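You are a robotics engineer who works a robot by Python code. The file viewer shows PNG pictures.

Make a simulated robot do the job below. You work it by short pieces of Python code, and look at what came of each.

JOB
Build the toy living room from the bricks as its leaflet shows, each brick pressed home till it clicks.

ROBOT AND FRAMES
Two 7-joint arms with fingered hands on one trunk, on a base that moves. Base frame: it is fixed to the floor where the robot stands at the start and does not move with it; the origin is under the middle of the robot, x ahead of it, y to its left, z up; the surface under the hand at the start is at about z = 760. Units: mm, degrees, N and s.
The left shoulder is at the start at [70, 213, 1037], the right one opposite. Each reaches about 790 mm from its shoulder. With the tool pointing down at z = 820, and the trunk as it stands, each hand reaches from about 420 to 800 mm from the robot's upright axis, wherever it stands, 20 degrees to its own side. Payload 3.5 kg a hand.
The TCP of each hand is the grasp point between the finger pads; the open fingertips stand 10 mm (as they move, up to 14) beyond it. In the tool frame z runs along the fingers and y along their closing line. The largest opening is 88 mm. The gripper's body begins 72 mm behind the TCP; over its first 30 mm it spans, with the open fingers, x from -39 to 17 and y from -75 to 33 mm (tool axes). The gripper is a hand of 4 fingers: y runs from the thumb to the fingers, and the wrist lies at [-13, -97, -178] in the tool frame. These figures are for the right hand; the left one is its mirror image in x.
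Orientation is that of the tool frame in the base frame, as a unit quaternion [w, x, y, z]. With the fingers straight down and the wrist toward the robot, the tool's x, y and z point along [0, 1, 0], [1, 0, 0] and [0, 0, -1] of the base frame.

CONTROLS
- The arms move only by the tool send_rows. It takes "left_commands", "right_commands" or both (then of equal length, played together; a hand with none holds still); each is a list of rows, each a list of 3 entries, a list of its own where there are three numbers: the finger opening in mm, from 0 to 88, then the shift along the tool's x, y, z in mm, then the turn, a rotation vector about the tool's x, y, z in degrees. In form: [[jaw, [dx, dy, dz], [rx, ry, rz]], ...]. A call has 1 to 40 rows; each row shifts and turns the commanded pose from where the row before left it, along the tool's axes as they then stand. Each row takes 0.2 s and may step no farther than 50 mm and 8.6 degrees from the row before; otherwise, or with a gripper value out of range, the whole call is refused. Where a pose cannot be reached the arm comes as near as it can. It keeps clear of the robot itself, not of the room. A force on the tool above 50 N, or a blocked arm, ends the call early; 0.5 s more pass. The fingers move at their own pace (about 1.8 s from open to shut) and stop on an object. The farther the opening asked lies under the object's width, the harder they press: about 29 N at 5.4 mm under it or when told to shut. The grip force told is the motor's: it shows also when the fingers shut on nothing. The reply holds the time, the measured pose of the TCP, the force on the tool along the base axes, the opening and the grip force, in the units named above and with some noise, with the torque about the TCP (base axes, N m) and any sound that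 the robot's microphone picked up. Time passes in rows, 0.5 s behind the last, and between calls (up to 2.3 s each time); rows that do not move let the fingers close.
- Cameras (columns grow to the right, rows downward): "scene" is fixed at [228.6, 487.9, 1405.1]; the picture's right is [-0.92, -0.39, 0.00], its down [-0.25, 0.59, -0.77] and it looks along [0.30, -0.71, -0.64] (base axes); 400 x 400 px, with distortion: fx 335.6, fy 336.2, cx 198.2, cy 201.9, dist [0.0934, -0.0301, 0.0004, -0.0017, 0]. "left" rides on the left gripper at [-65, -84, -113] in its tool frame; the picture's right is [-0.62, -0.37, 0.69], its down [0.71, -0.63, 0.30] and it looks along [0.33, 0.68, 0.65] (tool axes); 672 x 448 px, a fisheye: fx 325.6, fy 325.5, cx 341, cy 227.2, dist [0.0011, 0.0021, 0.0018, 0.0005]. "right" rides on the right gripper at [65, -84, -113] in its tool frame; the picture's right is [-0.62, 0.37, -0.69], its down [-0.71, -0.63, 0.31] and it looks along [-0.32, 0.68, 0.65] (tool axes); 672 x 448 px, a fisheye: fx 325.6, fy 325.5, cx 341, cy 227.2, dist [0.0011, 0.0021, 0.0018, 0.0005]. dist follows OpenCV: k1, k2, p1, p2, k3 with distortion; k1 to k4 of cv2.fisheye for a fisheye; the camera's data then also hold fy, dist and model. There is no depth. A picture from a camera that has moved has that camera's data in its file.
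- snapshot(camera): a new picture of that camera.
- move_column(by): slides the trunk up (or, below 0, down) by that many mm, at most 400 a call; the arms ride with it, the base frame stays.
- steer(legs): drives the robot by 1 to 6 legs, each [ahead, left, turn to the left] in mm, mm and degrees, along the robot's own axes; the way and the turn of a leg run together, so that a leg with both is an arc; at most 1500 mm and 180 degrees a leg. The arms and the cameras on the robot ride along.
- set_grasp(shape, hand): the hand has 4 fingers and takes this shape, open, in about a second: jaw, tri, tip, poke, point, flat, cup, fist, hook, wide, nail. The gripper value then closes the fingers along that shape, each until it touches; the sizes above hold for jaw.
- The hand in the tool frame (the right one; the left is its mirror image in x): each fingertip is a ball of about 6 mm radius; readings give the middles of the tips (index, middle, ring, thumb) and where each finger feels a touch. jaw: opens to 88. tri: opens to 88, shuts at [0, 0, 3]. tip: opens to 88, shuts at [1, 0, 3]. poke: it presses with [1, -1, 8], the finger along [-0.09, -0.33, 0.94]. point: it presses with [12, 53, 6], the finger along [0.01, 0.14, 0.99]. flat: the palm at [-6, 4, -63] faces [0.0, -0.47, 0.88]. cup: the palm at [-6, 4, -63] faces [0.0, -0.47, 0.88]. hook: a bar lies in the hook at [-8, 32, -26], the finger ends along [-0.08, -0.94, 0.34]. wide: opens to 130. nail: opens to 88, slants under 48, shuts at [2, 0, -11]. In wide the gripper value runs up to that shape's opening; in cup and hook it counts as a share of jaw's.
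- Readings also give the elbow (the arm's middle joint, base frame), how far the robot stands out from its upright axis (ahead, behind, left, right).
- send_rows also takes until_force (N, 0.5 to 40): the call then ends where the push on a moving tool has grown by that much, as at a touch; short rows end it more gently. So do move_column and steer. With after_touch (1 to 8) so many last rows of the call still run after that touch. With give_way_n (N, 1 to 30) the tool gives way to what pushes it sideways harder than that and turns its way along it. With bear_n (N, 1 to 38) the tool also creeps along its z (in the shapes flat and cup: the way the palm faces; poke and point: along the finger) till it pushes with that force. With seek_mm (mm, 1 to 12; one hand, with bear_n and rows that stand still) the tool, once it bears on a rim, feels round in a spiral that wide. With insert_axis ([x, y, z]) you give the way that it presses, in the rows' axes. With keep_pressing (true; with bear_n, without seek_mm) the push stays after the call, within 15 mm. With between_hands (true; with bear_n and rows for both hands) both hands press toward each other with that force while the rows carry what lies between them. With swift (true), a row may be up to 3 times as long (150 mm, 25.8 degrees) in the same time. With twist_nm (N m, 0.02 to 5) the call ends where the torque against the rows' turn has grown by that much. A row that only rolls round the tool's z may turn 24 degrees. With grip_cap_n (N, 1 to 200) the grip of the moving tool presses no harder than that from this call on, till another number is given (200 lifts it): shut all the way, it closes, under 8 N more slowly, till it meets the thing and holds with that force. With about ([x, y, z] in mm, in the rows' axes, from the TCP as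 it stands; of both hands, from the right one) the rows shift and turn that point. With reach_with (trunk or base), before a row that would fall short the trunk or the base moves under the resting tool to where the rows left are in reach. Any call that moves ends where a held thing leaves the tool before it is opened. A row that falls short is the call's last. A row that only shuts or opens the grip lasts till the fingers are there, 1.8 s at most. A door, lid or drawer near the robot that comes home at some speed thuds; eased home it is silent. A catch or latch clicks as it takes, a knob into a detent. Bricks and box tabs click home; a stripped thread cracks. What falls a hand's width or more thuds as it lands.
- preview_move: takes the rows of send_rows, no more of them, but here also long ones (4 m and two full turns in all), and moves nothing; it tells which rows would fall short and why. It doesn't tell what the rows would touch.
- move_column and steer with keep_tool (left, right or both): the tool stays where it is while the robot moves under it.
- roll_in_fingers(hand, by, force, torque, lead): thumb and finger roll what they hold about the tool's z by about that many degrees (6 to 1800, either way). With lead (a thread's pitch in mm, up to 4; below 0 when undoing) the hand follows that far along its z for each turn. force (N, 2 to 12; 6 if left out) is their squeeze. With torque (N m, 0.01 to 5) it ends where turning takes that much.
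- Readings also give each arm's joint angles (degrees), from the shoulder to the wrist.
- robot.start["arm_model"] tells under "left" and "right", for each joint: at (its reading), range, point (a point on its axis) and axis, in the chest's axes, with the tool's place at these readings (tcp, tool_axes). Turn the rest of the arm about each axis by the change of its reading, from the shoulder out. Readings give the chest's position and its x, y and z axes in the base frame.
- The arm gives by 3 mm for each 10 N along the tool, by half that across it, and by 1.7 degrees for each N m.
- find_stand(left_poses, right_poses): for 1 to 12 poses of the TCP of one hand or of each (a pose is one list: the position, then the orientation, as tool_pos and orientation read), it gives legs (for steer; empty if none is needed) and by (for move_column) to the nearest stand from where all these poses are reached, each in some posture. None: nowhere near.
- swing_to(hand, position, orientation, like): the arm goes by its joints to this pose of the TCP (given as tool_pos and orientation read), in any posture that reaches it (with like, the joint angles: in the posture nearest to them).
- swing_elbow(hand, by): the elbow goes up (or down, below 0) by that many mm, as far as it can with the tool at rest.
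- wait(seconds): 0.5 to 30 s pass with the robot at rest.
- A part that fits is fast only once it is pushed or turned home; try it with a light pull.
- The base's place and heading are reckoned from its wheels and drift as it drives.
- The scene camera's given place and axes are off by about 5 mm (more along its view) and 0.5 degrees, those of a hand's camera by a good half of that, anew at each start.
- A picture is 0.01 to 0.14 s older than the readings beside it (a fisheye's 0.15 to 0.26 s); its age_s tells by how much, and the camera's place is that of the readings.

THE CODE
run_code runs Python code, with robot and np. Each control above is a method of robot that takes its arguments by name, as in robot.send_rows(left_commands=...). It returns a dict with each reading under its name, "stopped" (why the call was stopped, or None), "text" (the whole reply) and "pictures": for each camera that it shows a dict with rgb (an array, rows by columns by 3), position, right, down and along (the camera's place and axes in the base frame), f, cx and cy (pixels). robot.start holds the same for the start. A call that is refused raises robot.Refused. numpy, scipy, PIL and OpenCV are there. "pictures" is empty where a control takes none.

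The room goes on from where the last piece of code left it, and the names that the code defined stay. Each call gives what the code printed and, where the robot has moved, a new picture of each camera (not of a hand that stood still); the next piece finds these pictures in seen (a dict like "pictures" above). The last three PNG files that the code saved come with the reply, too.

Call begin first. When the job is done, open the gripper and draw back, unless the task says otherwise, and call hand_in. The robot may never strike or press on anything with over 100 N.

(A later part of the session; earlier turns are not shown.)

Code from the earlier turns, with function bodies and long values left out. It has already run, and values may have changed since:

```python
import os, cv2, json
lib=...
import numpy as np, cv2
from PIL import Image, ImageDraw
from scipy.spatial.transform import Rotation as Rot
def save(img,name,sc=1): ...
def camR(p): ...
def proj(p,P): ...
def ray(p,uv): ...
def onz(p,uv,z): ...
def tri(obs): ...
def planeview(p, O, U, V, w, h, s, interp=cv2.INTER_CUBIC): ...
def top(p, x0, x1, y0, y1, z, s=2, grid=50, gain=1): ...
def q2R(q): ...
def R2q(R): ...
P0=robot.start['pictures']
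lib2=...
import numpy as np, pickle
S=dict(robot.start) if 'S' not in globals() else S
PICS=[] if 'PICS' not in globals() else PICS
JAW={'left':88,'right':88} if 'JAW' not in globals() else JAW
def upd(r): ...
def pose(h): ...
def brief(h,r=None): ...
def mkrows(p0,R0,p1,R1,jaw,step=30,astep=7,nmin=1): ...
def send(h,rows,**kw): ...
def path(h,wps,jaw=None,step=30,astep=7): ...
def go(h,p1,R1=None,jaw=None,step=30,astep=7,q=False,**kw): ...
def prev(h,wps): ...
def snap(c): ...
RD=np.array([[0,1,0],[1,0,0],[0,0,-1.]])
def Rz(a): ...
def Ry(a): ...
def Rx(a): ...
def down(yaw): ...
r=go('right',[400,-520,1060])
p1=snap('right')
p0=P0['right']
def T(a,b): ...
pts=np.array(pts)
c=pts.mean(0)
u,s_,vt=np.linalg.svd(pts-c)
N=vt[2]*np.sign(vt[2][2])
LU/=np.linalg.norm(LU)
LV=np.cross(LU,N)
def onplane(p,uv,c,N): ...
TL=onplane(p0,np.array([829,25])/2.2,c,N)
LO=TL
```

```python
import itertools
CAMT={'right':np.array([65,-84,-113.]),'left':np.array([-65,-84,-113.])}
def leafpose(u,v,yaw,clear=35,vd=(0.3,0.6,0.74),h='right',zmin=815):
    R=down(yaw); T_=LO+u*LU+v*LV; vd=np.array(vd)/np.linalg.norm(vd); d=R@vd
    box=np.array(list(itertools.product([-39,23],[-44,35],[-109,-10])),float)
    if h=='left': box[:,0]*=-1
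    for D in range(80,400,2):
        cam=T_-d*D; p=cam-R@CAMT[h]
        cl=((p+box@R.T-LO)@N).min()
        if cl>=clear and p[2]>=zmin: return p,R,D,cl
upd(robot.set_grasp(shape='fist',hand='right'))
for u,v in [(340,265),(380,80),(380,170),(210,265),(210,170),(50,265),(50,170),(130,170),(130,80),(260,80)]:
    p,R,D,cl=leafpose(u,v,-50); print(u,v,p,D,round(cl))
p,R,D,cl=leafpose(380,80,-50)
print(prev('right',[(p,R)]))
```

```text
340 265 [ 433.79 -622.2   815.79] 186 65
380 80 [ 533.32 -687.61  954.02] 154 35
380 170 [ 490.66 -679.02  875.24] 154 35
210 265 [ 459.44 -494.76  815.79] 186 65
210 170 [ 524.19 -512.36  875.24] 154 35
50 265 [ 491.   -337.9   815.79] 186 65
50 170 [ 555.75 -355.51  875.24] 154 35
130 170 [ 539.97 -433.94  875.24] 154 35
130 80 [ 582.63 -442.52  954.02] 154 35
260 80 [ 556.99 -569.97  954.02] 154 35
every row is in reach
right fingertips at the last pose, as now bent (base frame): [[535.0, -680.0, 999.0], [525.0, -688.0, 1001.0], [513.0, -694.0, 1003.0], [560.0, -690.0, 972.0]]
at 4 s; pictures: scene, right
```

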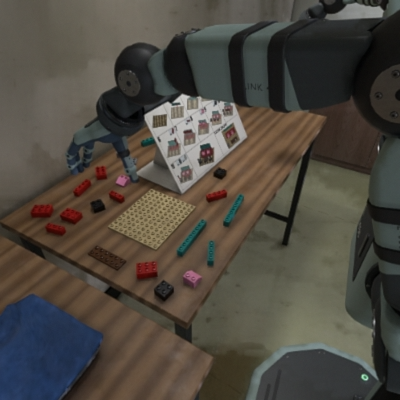

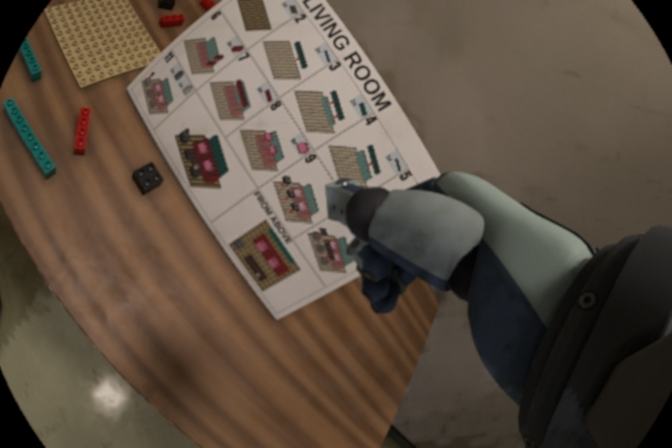

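```python
def leafview(p,u0,v0,w,h,s=7,g=1.0):
    im=planeview(p,LO+u0*LU+v0*LV,LU,LV,w,h,s).astype(np.float32)
    im=np.clip(im/np.percentile(im,95,axis=(0,1))*245,0,255)
    bl=cv2.GaussianBlur(im,(0,0),s*0.7); im=np.clip(im+0.8*(im-bl),0,255)
    return (255*(im/255)**g).astype(np.uint8)
def avg(c,n=3):
    ps=[snap(c) for i in range(n)]
    p=ps[-1]; p['rgb']=np.mean([q['rgb'].astype(float) for q in ps],0).round().astype(np.uint8)
    for i in range(n-1): PICS.pop(-2)
    p['position']=np.mean([q['position'] for q in ps],0)
    for k in('right','down','along'): p[k]=np.mean([q[k] for q in ps],0)
    p['tool']=(np.mean([q['tool'][0] for q in ps],0),Rot.from_matrix(np.array([q['tool'][1] for q in ps])).mean().as_matrix()) if c!='scene' else None
    return p
p,R,D,cl=leafpose(380,80,-50)
go('right',p+N*40,R)
go('right',p,R,until_force=5)
la=avg('right'); save(leafview(la,240,20,190,130,7,0.8),'a.png')
```

```text
right t 6.8 pos [ 500.8 -681.8  973.1] F [1.3, -0.3, 0.3] M [0.04, 0.02, 0.0] w 80.7 g 0.0 stop None
   | right joints allow a turn about the tool's z of: [50.0, -40.0]
   err [ 1.8 -1.1 -0.3] [-0.1 -0.  -0. ] J [134.1, 30.4, -54.9, 52.4, -27.3, -34.4, 24.9]
right t 8.9 pos [ 533.3 -687.6  954.5] F [-0.2, -0.1, 0.4] M [-0.04, 0.0, 0.02] w 80.7 g 0.0 stop None
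   | right joints allow a turn about the tool's z of: [30.0, -20.0]
   err [-0.   0.   0.5] [ 0.  0. -0.] J [125.7, 35.8, -46.7, 37.9, -24.6, -40.3, 26.8]
at 9 s; pictures: scene, right, a.png
```

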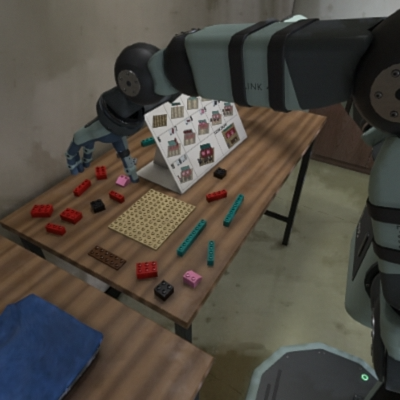

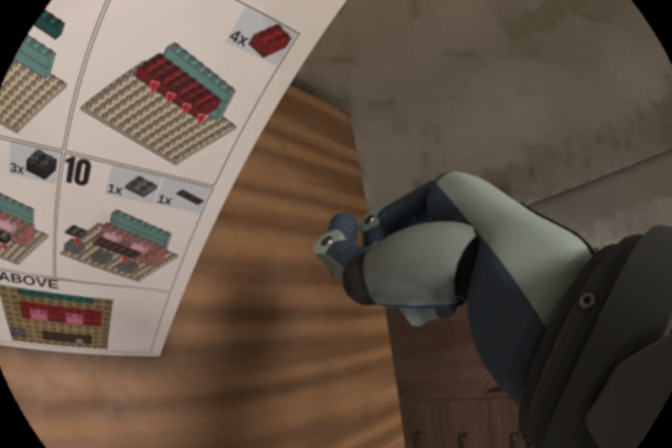

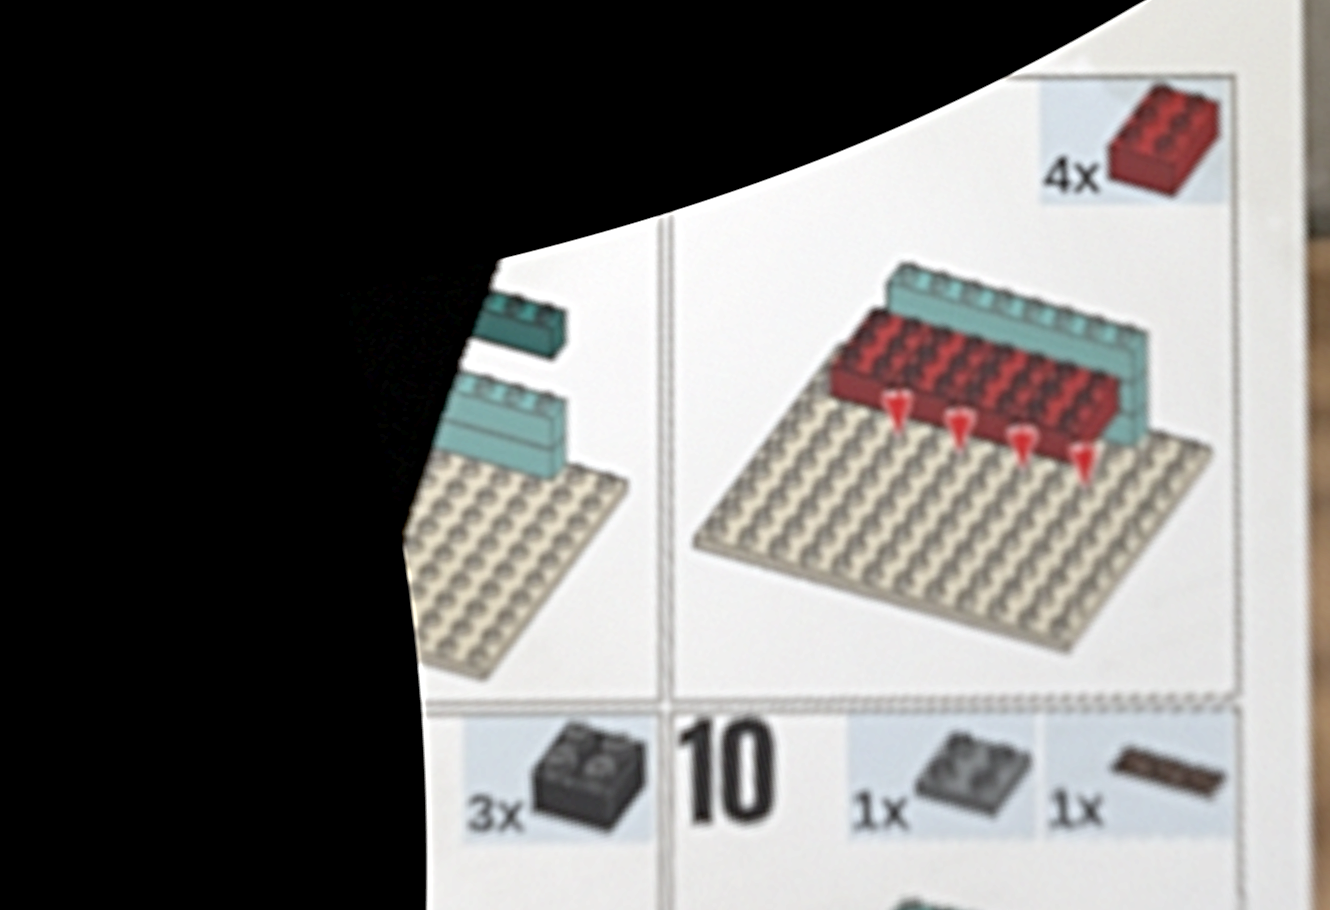

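```python
LP={}
for n,(u,v) in {'10':(375,175),'top':(335,255),'9':(290,175)}.items():
    p,R,D,cl=leafpose(u,v,-50,zmin=805)
    r=go('right',p,R,until_force=5,q=True); print(r['stopped'],pose('right')[0]-p)
    LP[n]=avg('right')
save(leafview(LP['10'],325,115,100,100,10,0.8),'a.png')
save(leafview(LP['top'],270,205,130,100,10,0.7),'b.png')
save(leafview(LP['9'],240,115,100,100,10,0.8),'c.png')
```

```text
None [-1.07 -1.15 -1.56]
None [0.26 1.9  3.02]
None [ 1.36  0.11 -0.66]
at 21 s; pictures: scene, right, a.png, b.png, c.png
```

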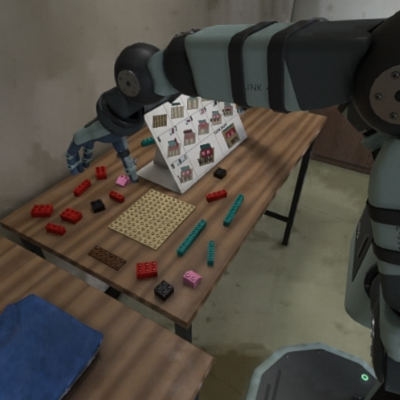

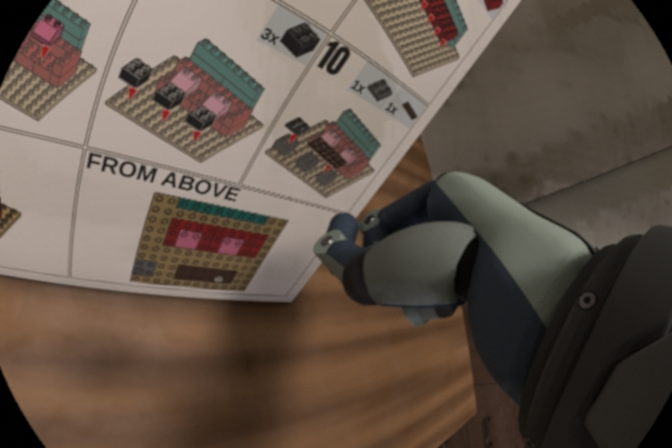

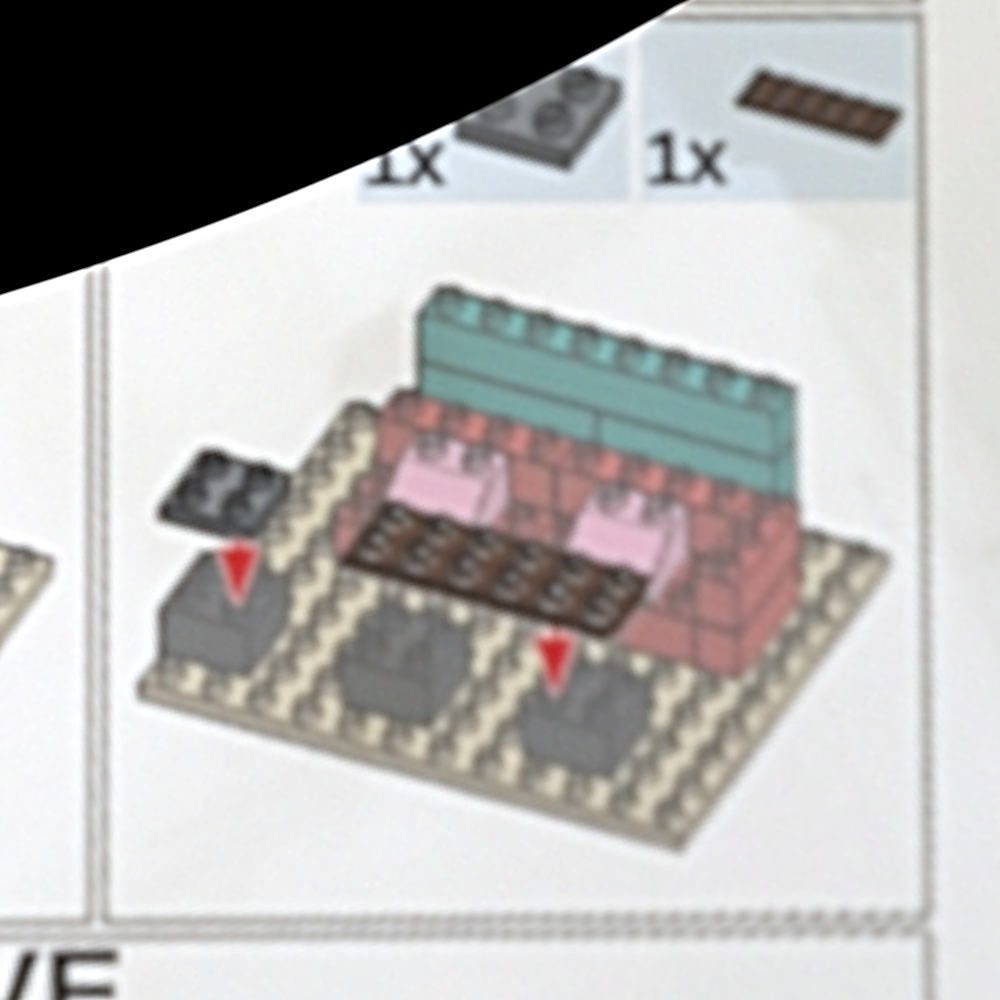

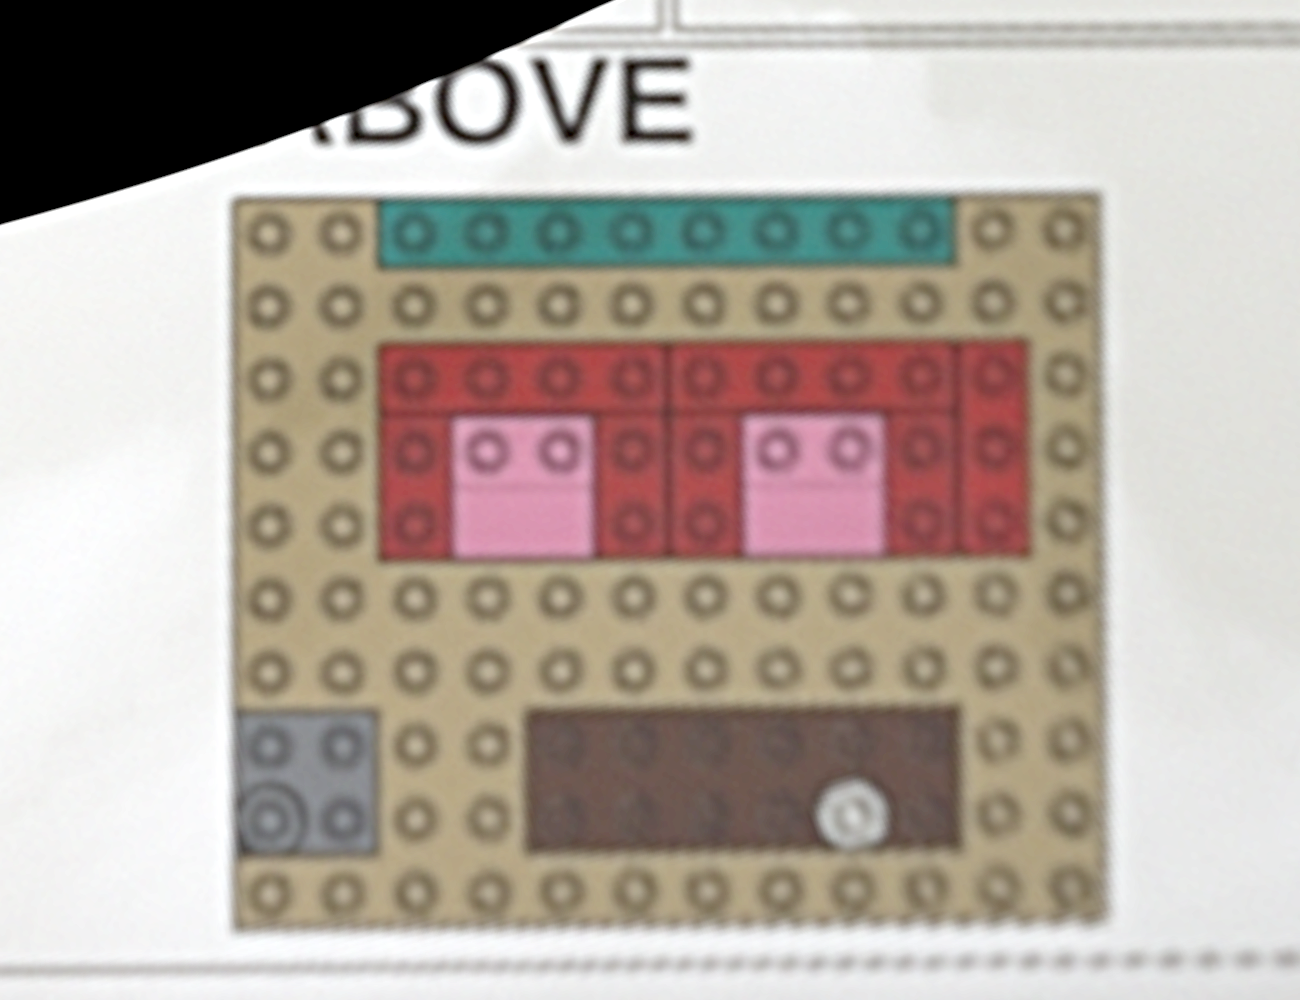

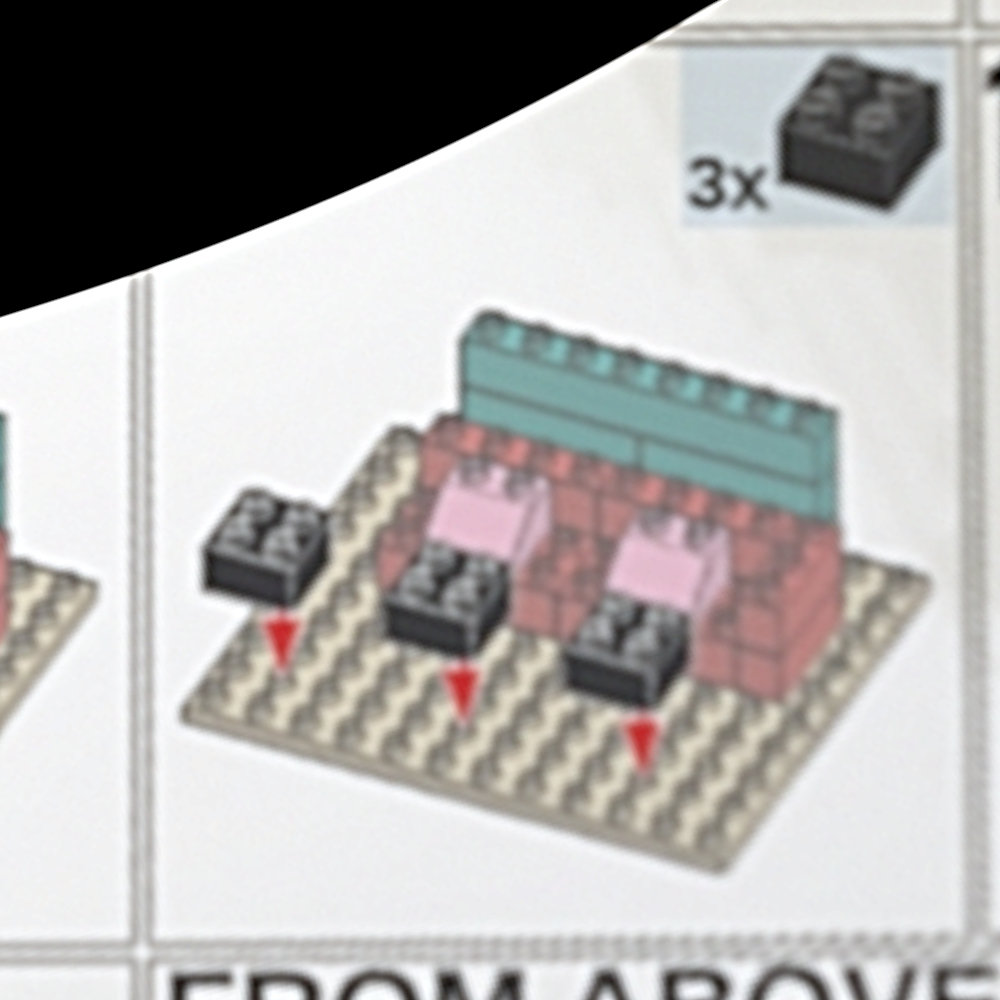

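```python
for n,(u,v) in {'3':(185,70),'7':(140,160),'6':(45,165)}.items():
    p,R,D,cl=leafpose(u,v,-50,zmin=805,clear=40)
    r=go('right',p,R,until_force=5,q=True); print(r['stopped'],pose('right')[0]-p,S['right_joint angles'])
    LP[n]=avg('right')
save(leafview(LP['3'],90,20,240,105,6,0.8),'a.png')
save(leafview(LP['7'],85,115,170,100,8,0.8),'b.png')
save(leafview(LP['6'],0,115,170,190,6,0.8),'c.png')
```

```text
None [-2.03  1.89 -1.02] [135.4, 0.9, -47.0, 78.7, -19.3, -27.5, 37.3]
None [ 1.76 -0.11  0.06] [133.0, -8.1, -43.7, 97.7, -16.7, -11.4, 40.6]
None [-1.11 -0.02 -0.96] [137.6, -16.3, -29.1, 101.7, -5.5, -14.7, 47.7]
at 37 s; pictures: scene, right, a.png, b.png, c.png
```

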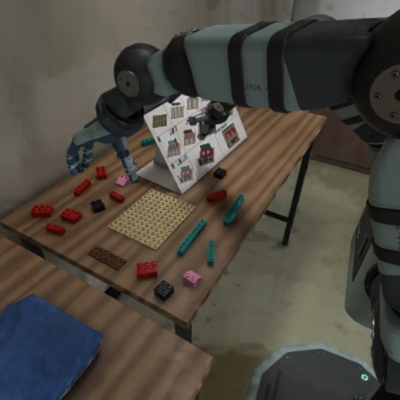

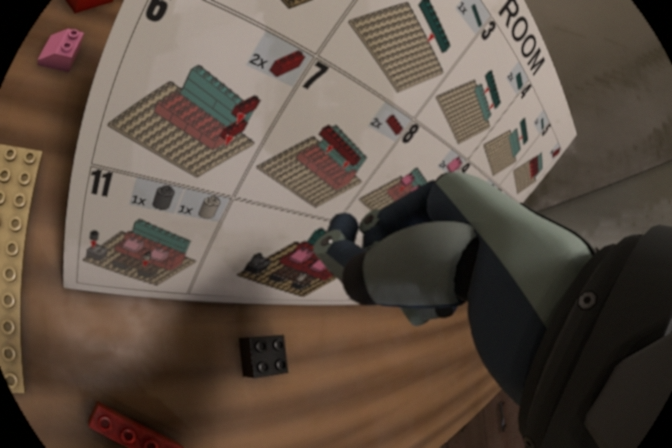

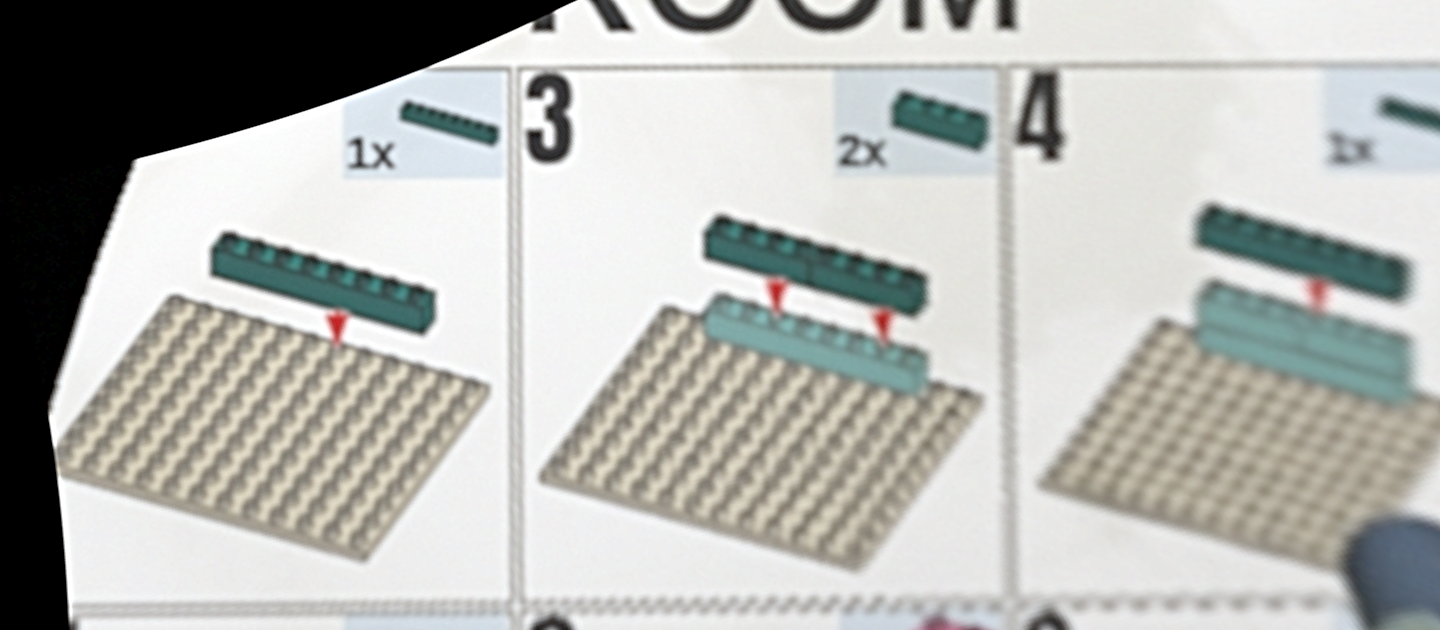

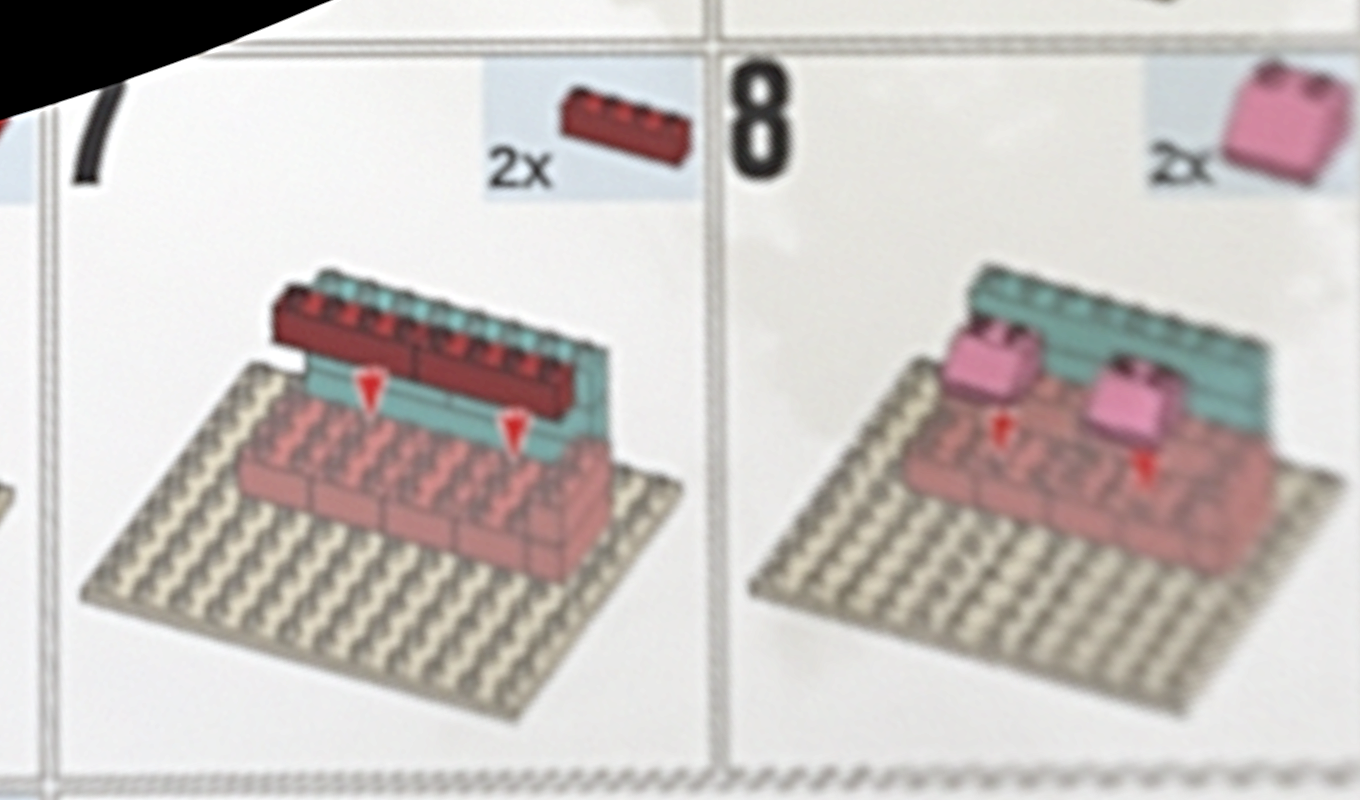

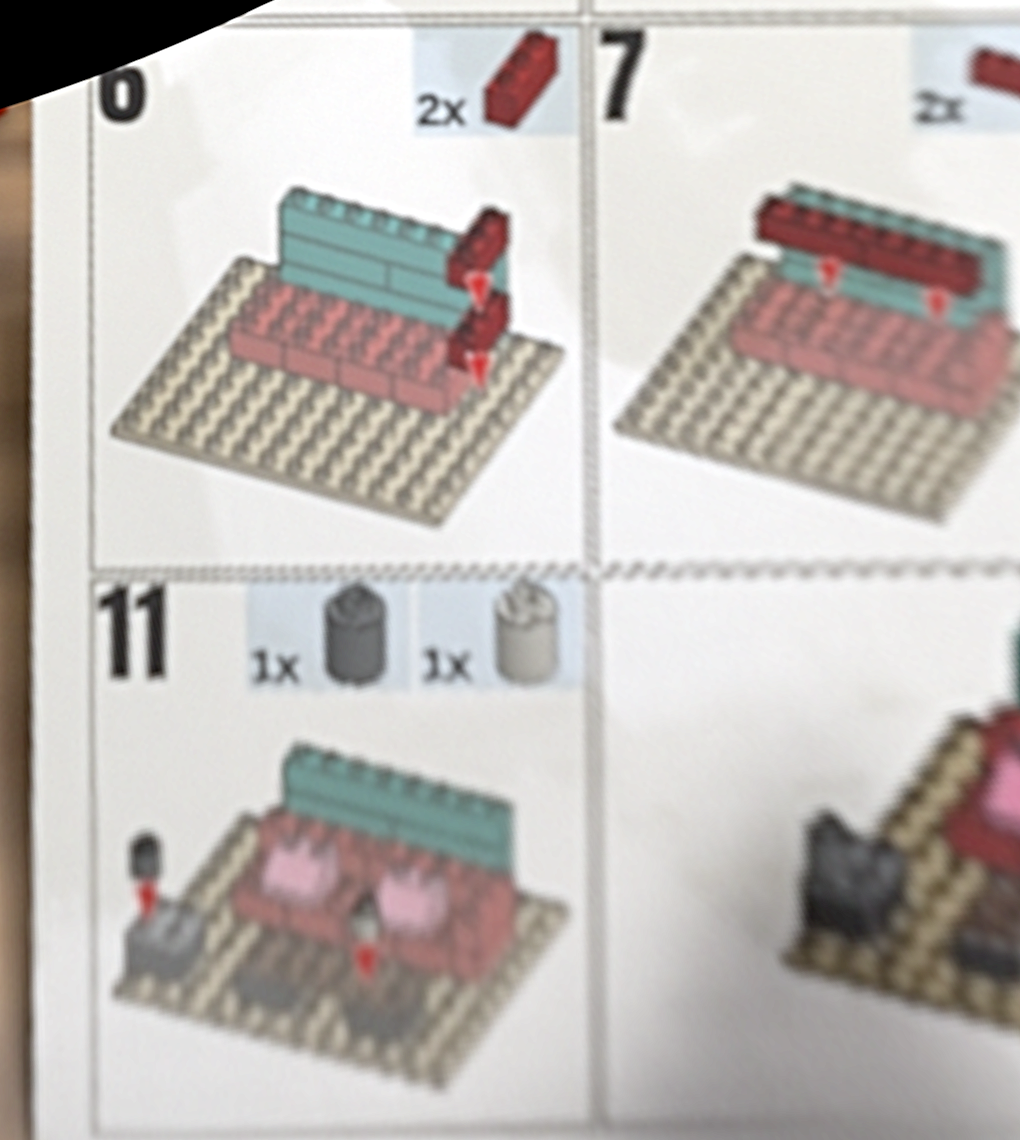

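```python
p,R=pose('right')
go('right',p+N*100+[0,0,30],R,q=True)
go('right',[400,-420,1060],down(0))
print(prev('left',[([680,-60,1080],down(-45))]))
go('left',[680,-60,1080],down(-45))
pl=avg('left'); save(pl['rgb'],'a.png',2.2)
```

```text
right t 40.6 pos [ 399.2 -420.7 1060.7] F [0.9, 0.1, 0.6] M [0.03, -0.05, 0.0] w 80.7 g 0.1 stop None
   | right joints allow a turn about the tool's z of: [40.0, -60.0]
   err [-0.8 -0.7  0.7] [ 0.2 -0.2 -0.4] J [169.9, -2.0, -61.0, 109.8, -50.1, -31.6, -17.7]
left hand would fall short: row 6 (row 6: the arm is stretched; short by 33.0 mm and 7.0 degrees; the last pose is in reach with the trunk moved by 150.0 mm; with reach_with the robot looks for a place from which the rows are in reach)
left fingertips at the last pose, as now bent (base frame): [[710.0, -97.0, 1079.0], [721.0, -87.0, 1078.0], [731.0, -78.0, 1081.0], [644.0, -23.0, 1079.0]]
left t 43.0 pos [ 662.7  -33.9 1077.4] F [0.3, -0.2, -0.4] M [0.01, 0.02, -0.01] w 87.7 g 0.0 stop None
   | left hand out of reach, approached as far as the arm can: row 7 (row 7: the arm is stretched; short by 5.0 mm and 1.0 degrees)
   | left joints allow a turn about the tool's z of: [0.0, -20.0]
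   err [-17.3  26.1  -2.6] [ 0.2 -0.2  6.6] J [120.3, -14.7, 20.9, 14.9, -0.9, -69.2, -18.0]
at 43 s; pictures: scene, right, left, a.png
```

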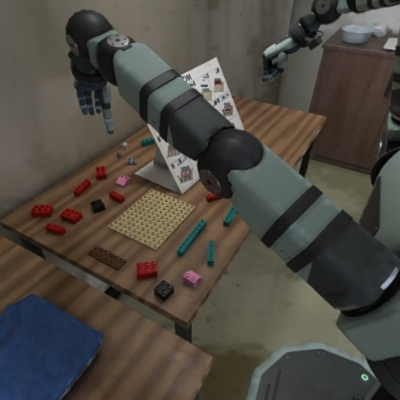

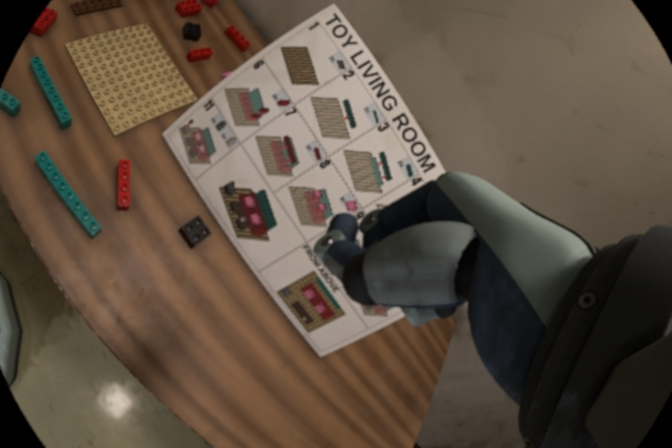

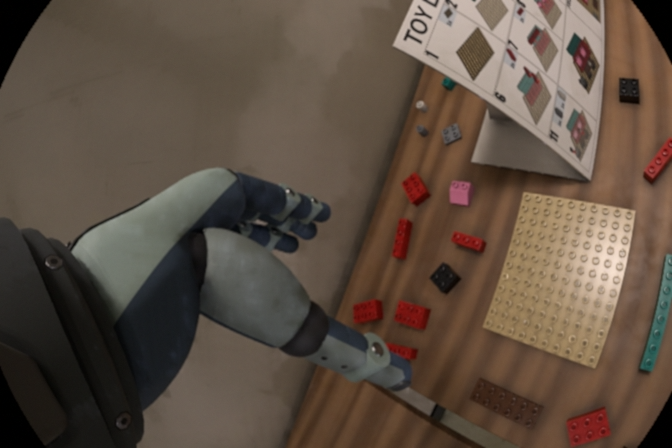

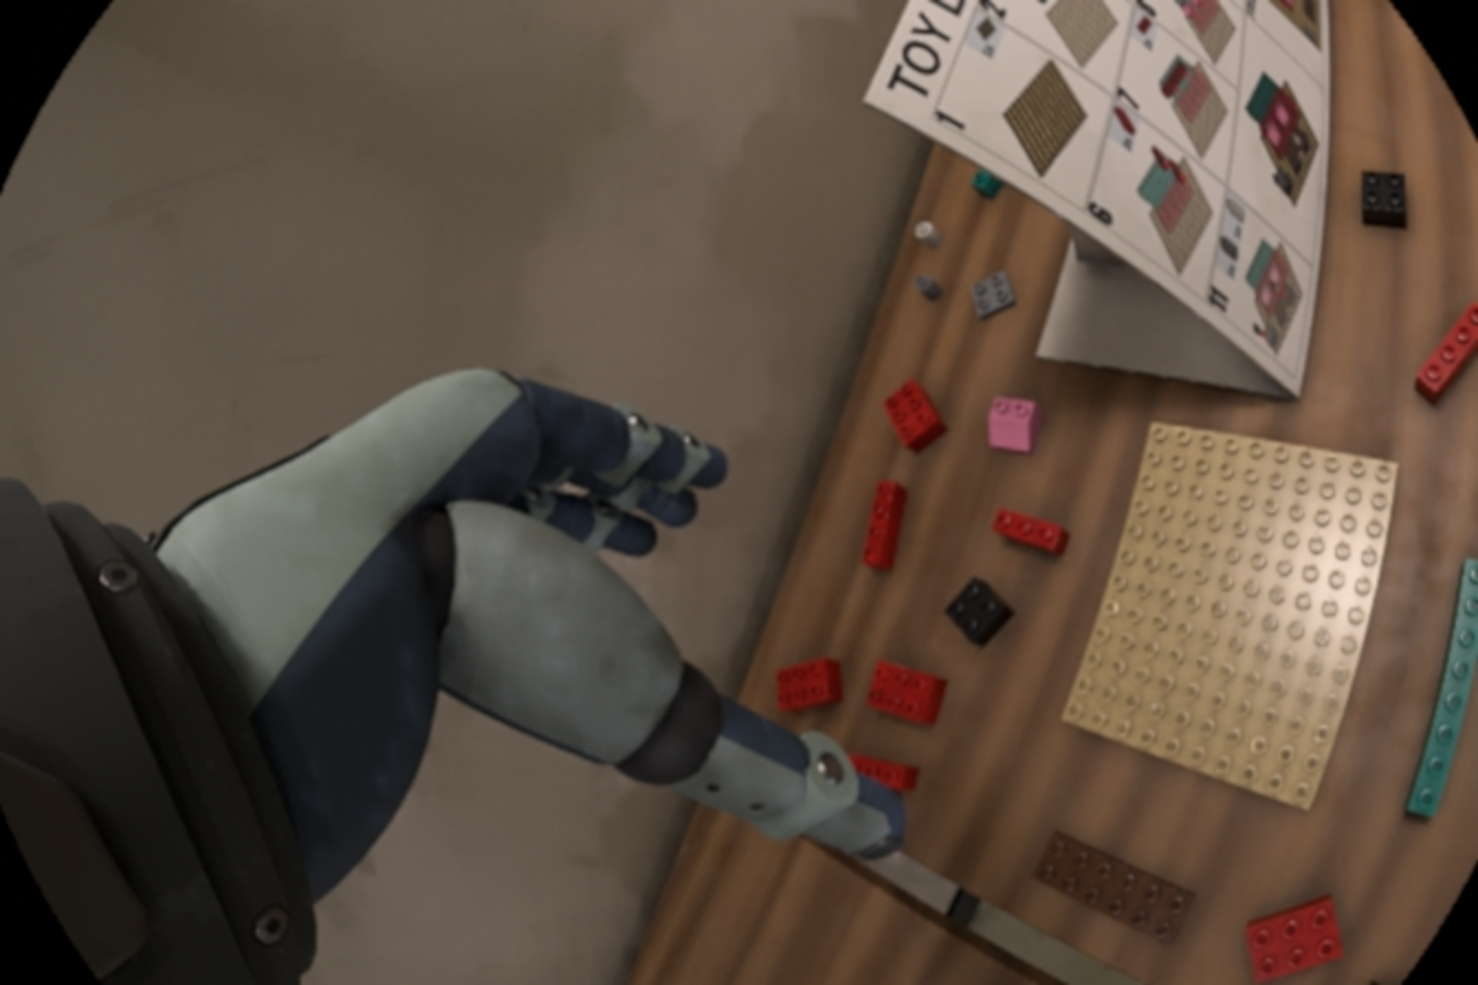

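```python
save(top(pl,400,1000,-600,150,762,1.8,gain=1.2),'a.png')
go('left',[450,350,1080],down(0))
ps=avg('scene',3); save(ps['rgb'],'b.png',3)
save(top(ps,100,1050,-1000,450,762,1.0,gain=1.2),'c.png')
```

```text
left t 46.7 pos [ 446.5  349.9 1081.3] F [-0.9, -0.5, 0.4] M [0.04, 0.01, 0.01] w 87.7 g 0.1 stop None
   | left joints allow a turn about the tool's z of: [70.0, -20.0]
   err [-3.5 -0.1  1.3] [-0.6 -0.1 -0.3] J [169.9, -7.9, -48.8, 106.9, -46.8, -31.5, -5.3]
at 47 s; pictures: scene, left, a.png, b.png, c.png
```

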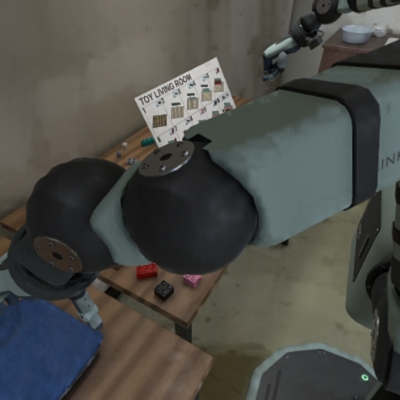

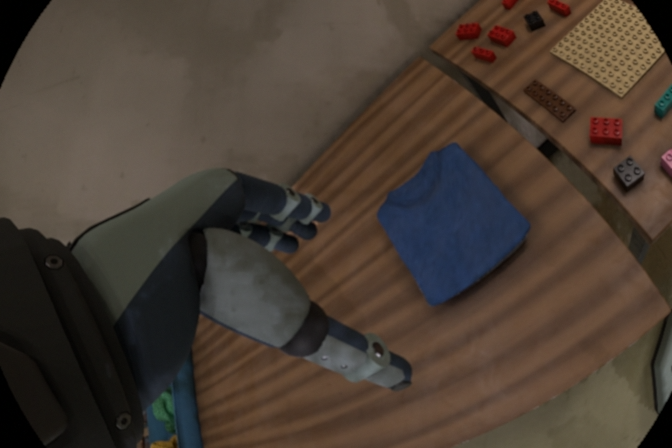

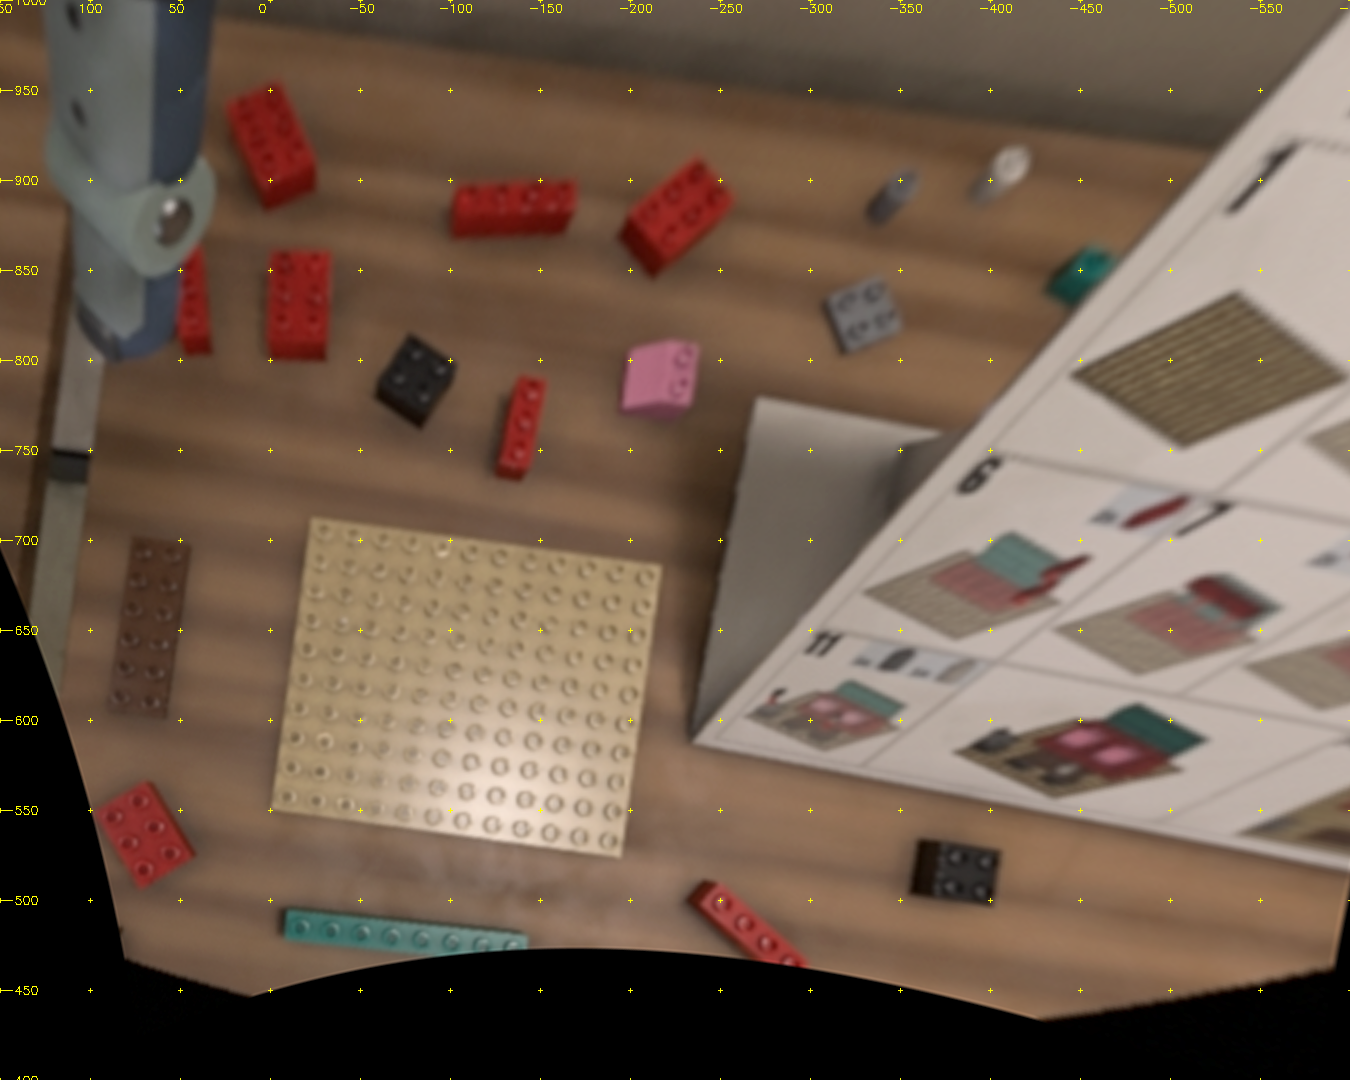

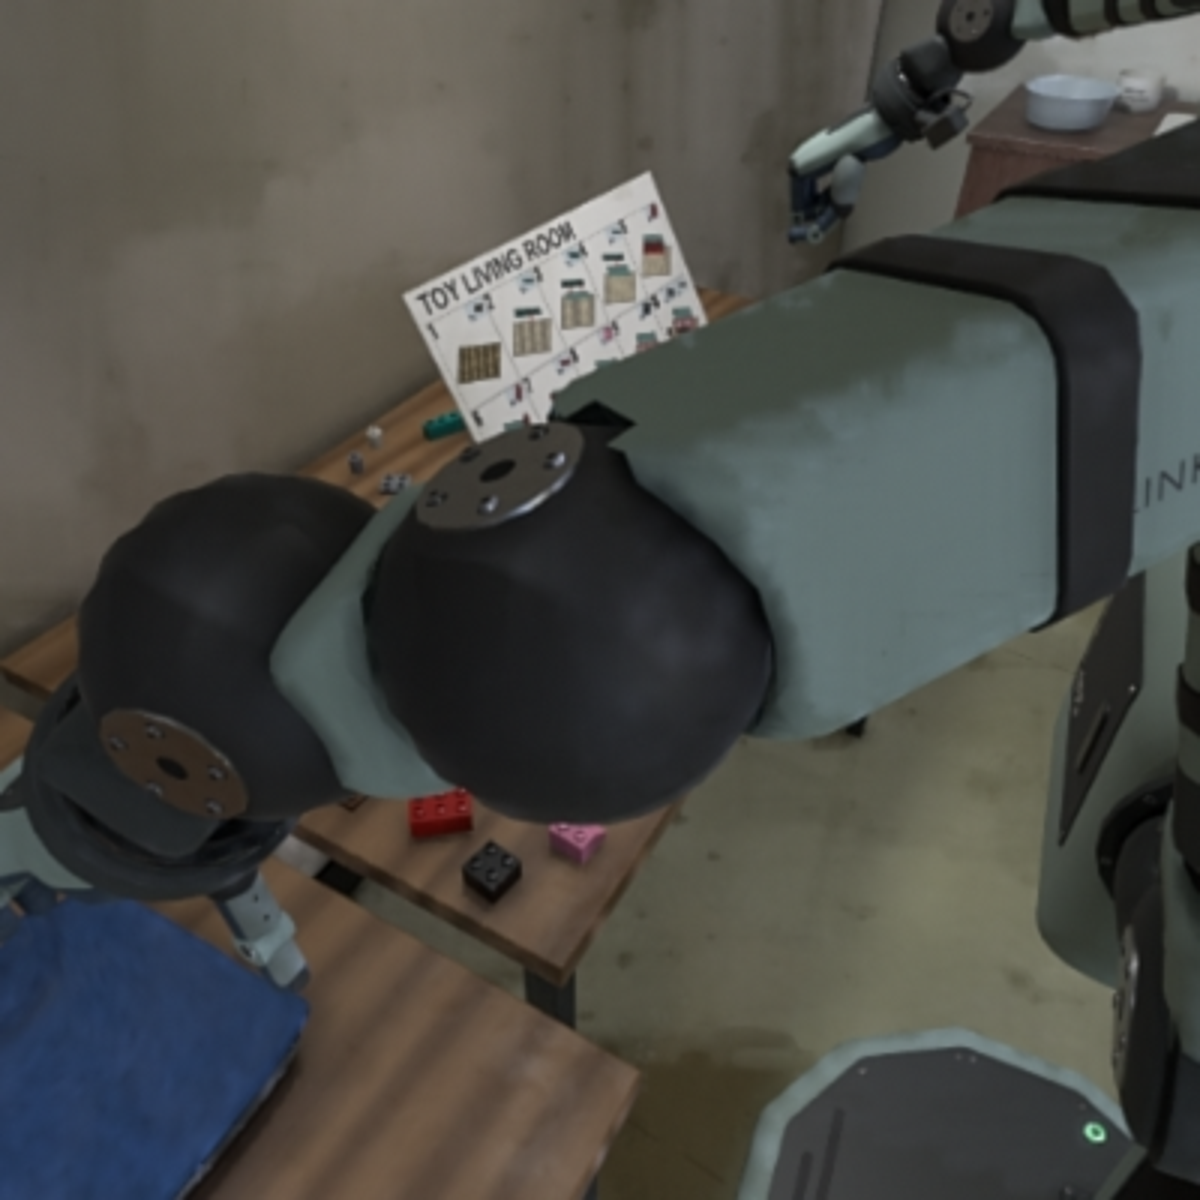

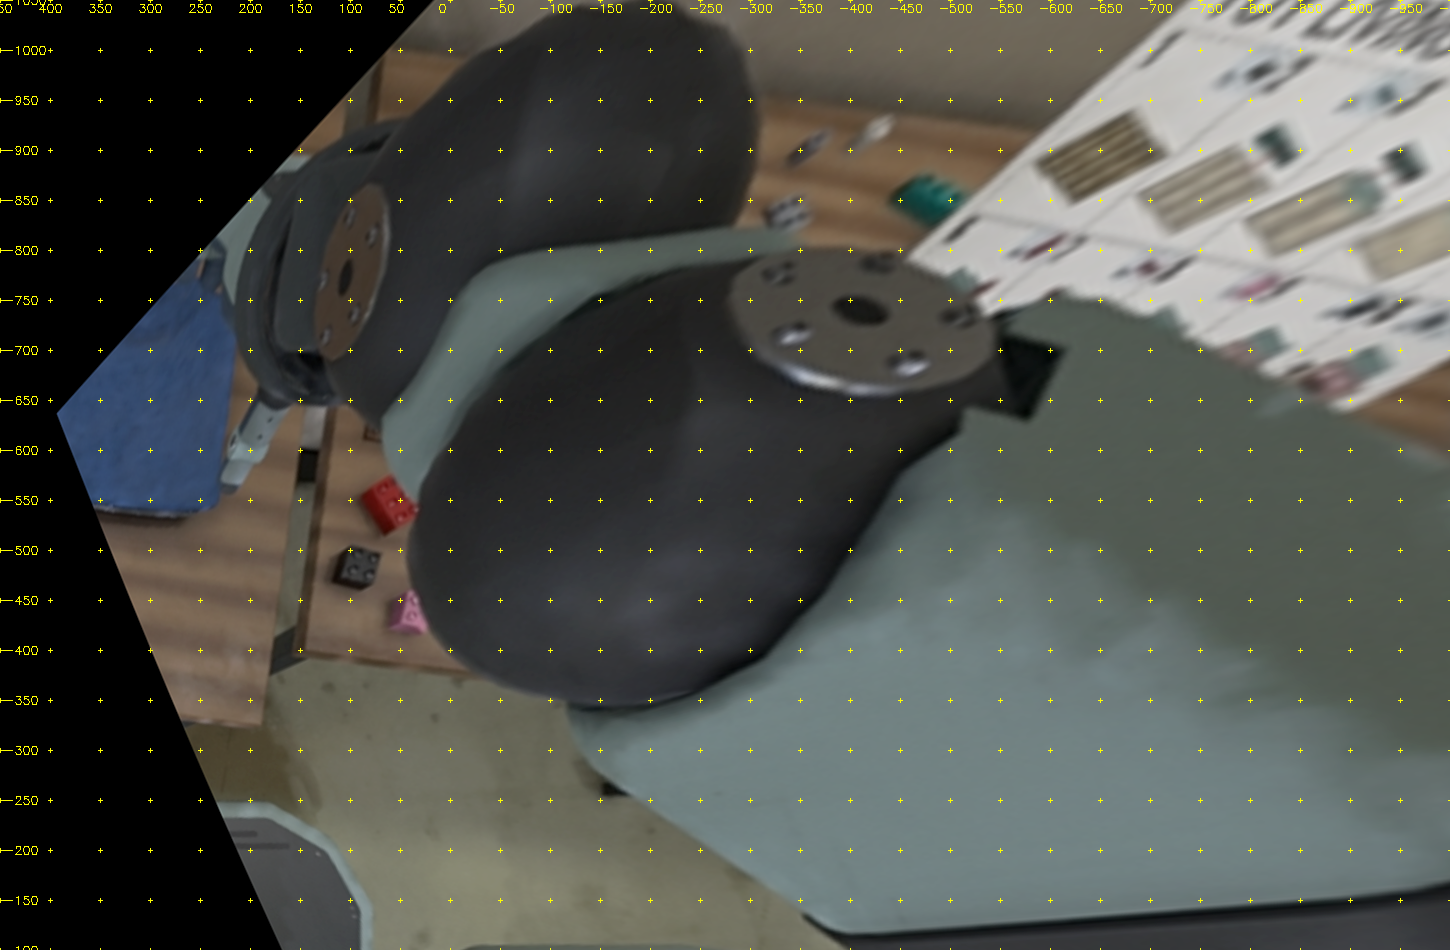

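```python
sc=P0['scene']
for uv in [(1038,920),(1060,720),(1100,600),(1060,845),(1143,690)]:
    r_=ray(sc,np.array(uv)/3)
    print(uv,[np.round(sc['position']+r_*((y-sc['position'][1])/r_[1])) for y in (80,0,-80)])
for uv in [(745,1190),(770,1105),(865,1040),(955,1030),(1060,1060),(1140,1140)]:
    print(uv,[np.round(onz(sc,np.array(uv)/3,z)) for z in (200,300,400)])
for uv in [(857,735),(865,660),(795,635)]:
    print('leg',[np.round(onz(sc,np.array(uv)/3,z)) for z in (0,200)])
def P7(p,R): return [float(v) for v in p]+R2q(R)
for nm,p,yaws in [('teal',[835,-465,790],(-30,-60,-90,-120)),('white',[893,-398,790],(-30,-60,-90)),('red',[910,0,790],(0,20,-70))]:
    for yaw in yaws:
        r=robot.find_stand(left_poses=[P7(p,down(yaw))]); print(nm,yaw,{k:v for k,v in r.items() if k not in('pictures','text','stopped')})
```

```text
(1038, 920) [array([129.,  80., 894.]), array([109.,   0., 794.]), array([ 90., -80., 694.])]
(1060, 720) [array([ 157.,   80., 1045.]), array([143.,   0., 974.]), array([129., -80., 903.])]
(1100, 600) [array([ 161.,   80., 1119.]), array([ 148.,    0., 1062.]), array([ 135.,  -80., 1006.])]
(1060, 845) [array([134.,  80., 959.]), array([116.,   0., 872.]), array([ 97., -80., 785.])]
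(1143, 690) [array([ 131.,   80., 1075.]), array([ 112.,    0., 1011.]), array([ 92., -80., 946.])]
(745, 1190) [array([259.,   1., 200.]), array([256.,  42., 300.]), array([254.,  82., 400.])]
(770, 1105) [array([257., -95., 200.]), array([254., -47., 300.]), array([252.,   2., 400.])]
(865, 1040) [array([ 171., -216.,  200.]), array([ 176., -157.,  300.]), array([181., -99., 400.])]
(955, 1030) [array([  74., -273.,  200.]), array([  86., -210.,  300.]), array([  99., -147.,  400.])]
(1060, 1060) [array([ -44., -287.,  200.]), array([ -21., -222.,  300.]), array([   1., -158.,  400.])]
(1140, 1140) [array([-129., -228.,  200.]), array([ -99., -169.,  300.]), array([ -69., -109.,  400.])]
leg [array([ 290., -911.,    0.]), array([ 281., -712.,  200.])]
leg [array([  318., -1124.,     0.]), array([ 305., -894.,  200.])]
leg [array([  468., -1143.,     0.]), array([ 433., -911.,  200.])]
teal -30 {'legs': [[300.0, -375.0, 0.0]], 'by': 0.0}
teal -60 {'legs': [[300.0, -300.0, 0.0], [0.0, 0.0, -15.0]], 'by': 0.0}
teal -90 {'legs': [[300.0, -375.0, 0.0], [0.0, 0.0, -15.0]], 'by': 0.0}
teal -120 {'legs': [[300.0, -375.0, 0.0], [0.0, 0.0, -30.0]], 'by': 0.0}
white -30 {'legs': [[300.0, -300.0, 0.0], [0.0, 0.0, -15.0]], 'by': 0.0}
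white -60 {'legs': [[300.0, -225.0, 0.0], [0.0, 0.0, -30.0]], 'by': 0.0}
white -90 {'legs': [[300.0, -300.0, 0.0], [0.0, 0.0, -30.0]], 'by': 0.0}
red 0 {'legs': [[300.0, -225.0, 0.0]], 'by': 0.0}
red 20 {'legs': [[300.0, -225.0, 0.0]], 'by': 0.0}
red -70 {'legs': [[300.0, -225.0, 0.0], [0.0, 0.0, -30.0]], 'by': 0.0}
at 47 s; pictures: scene
```

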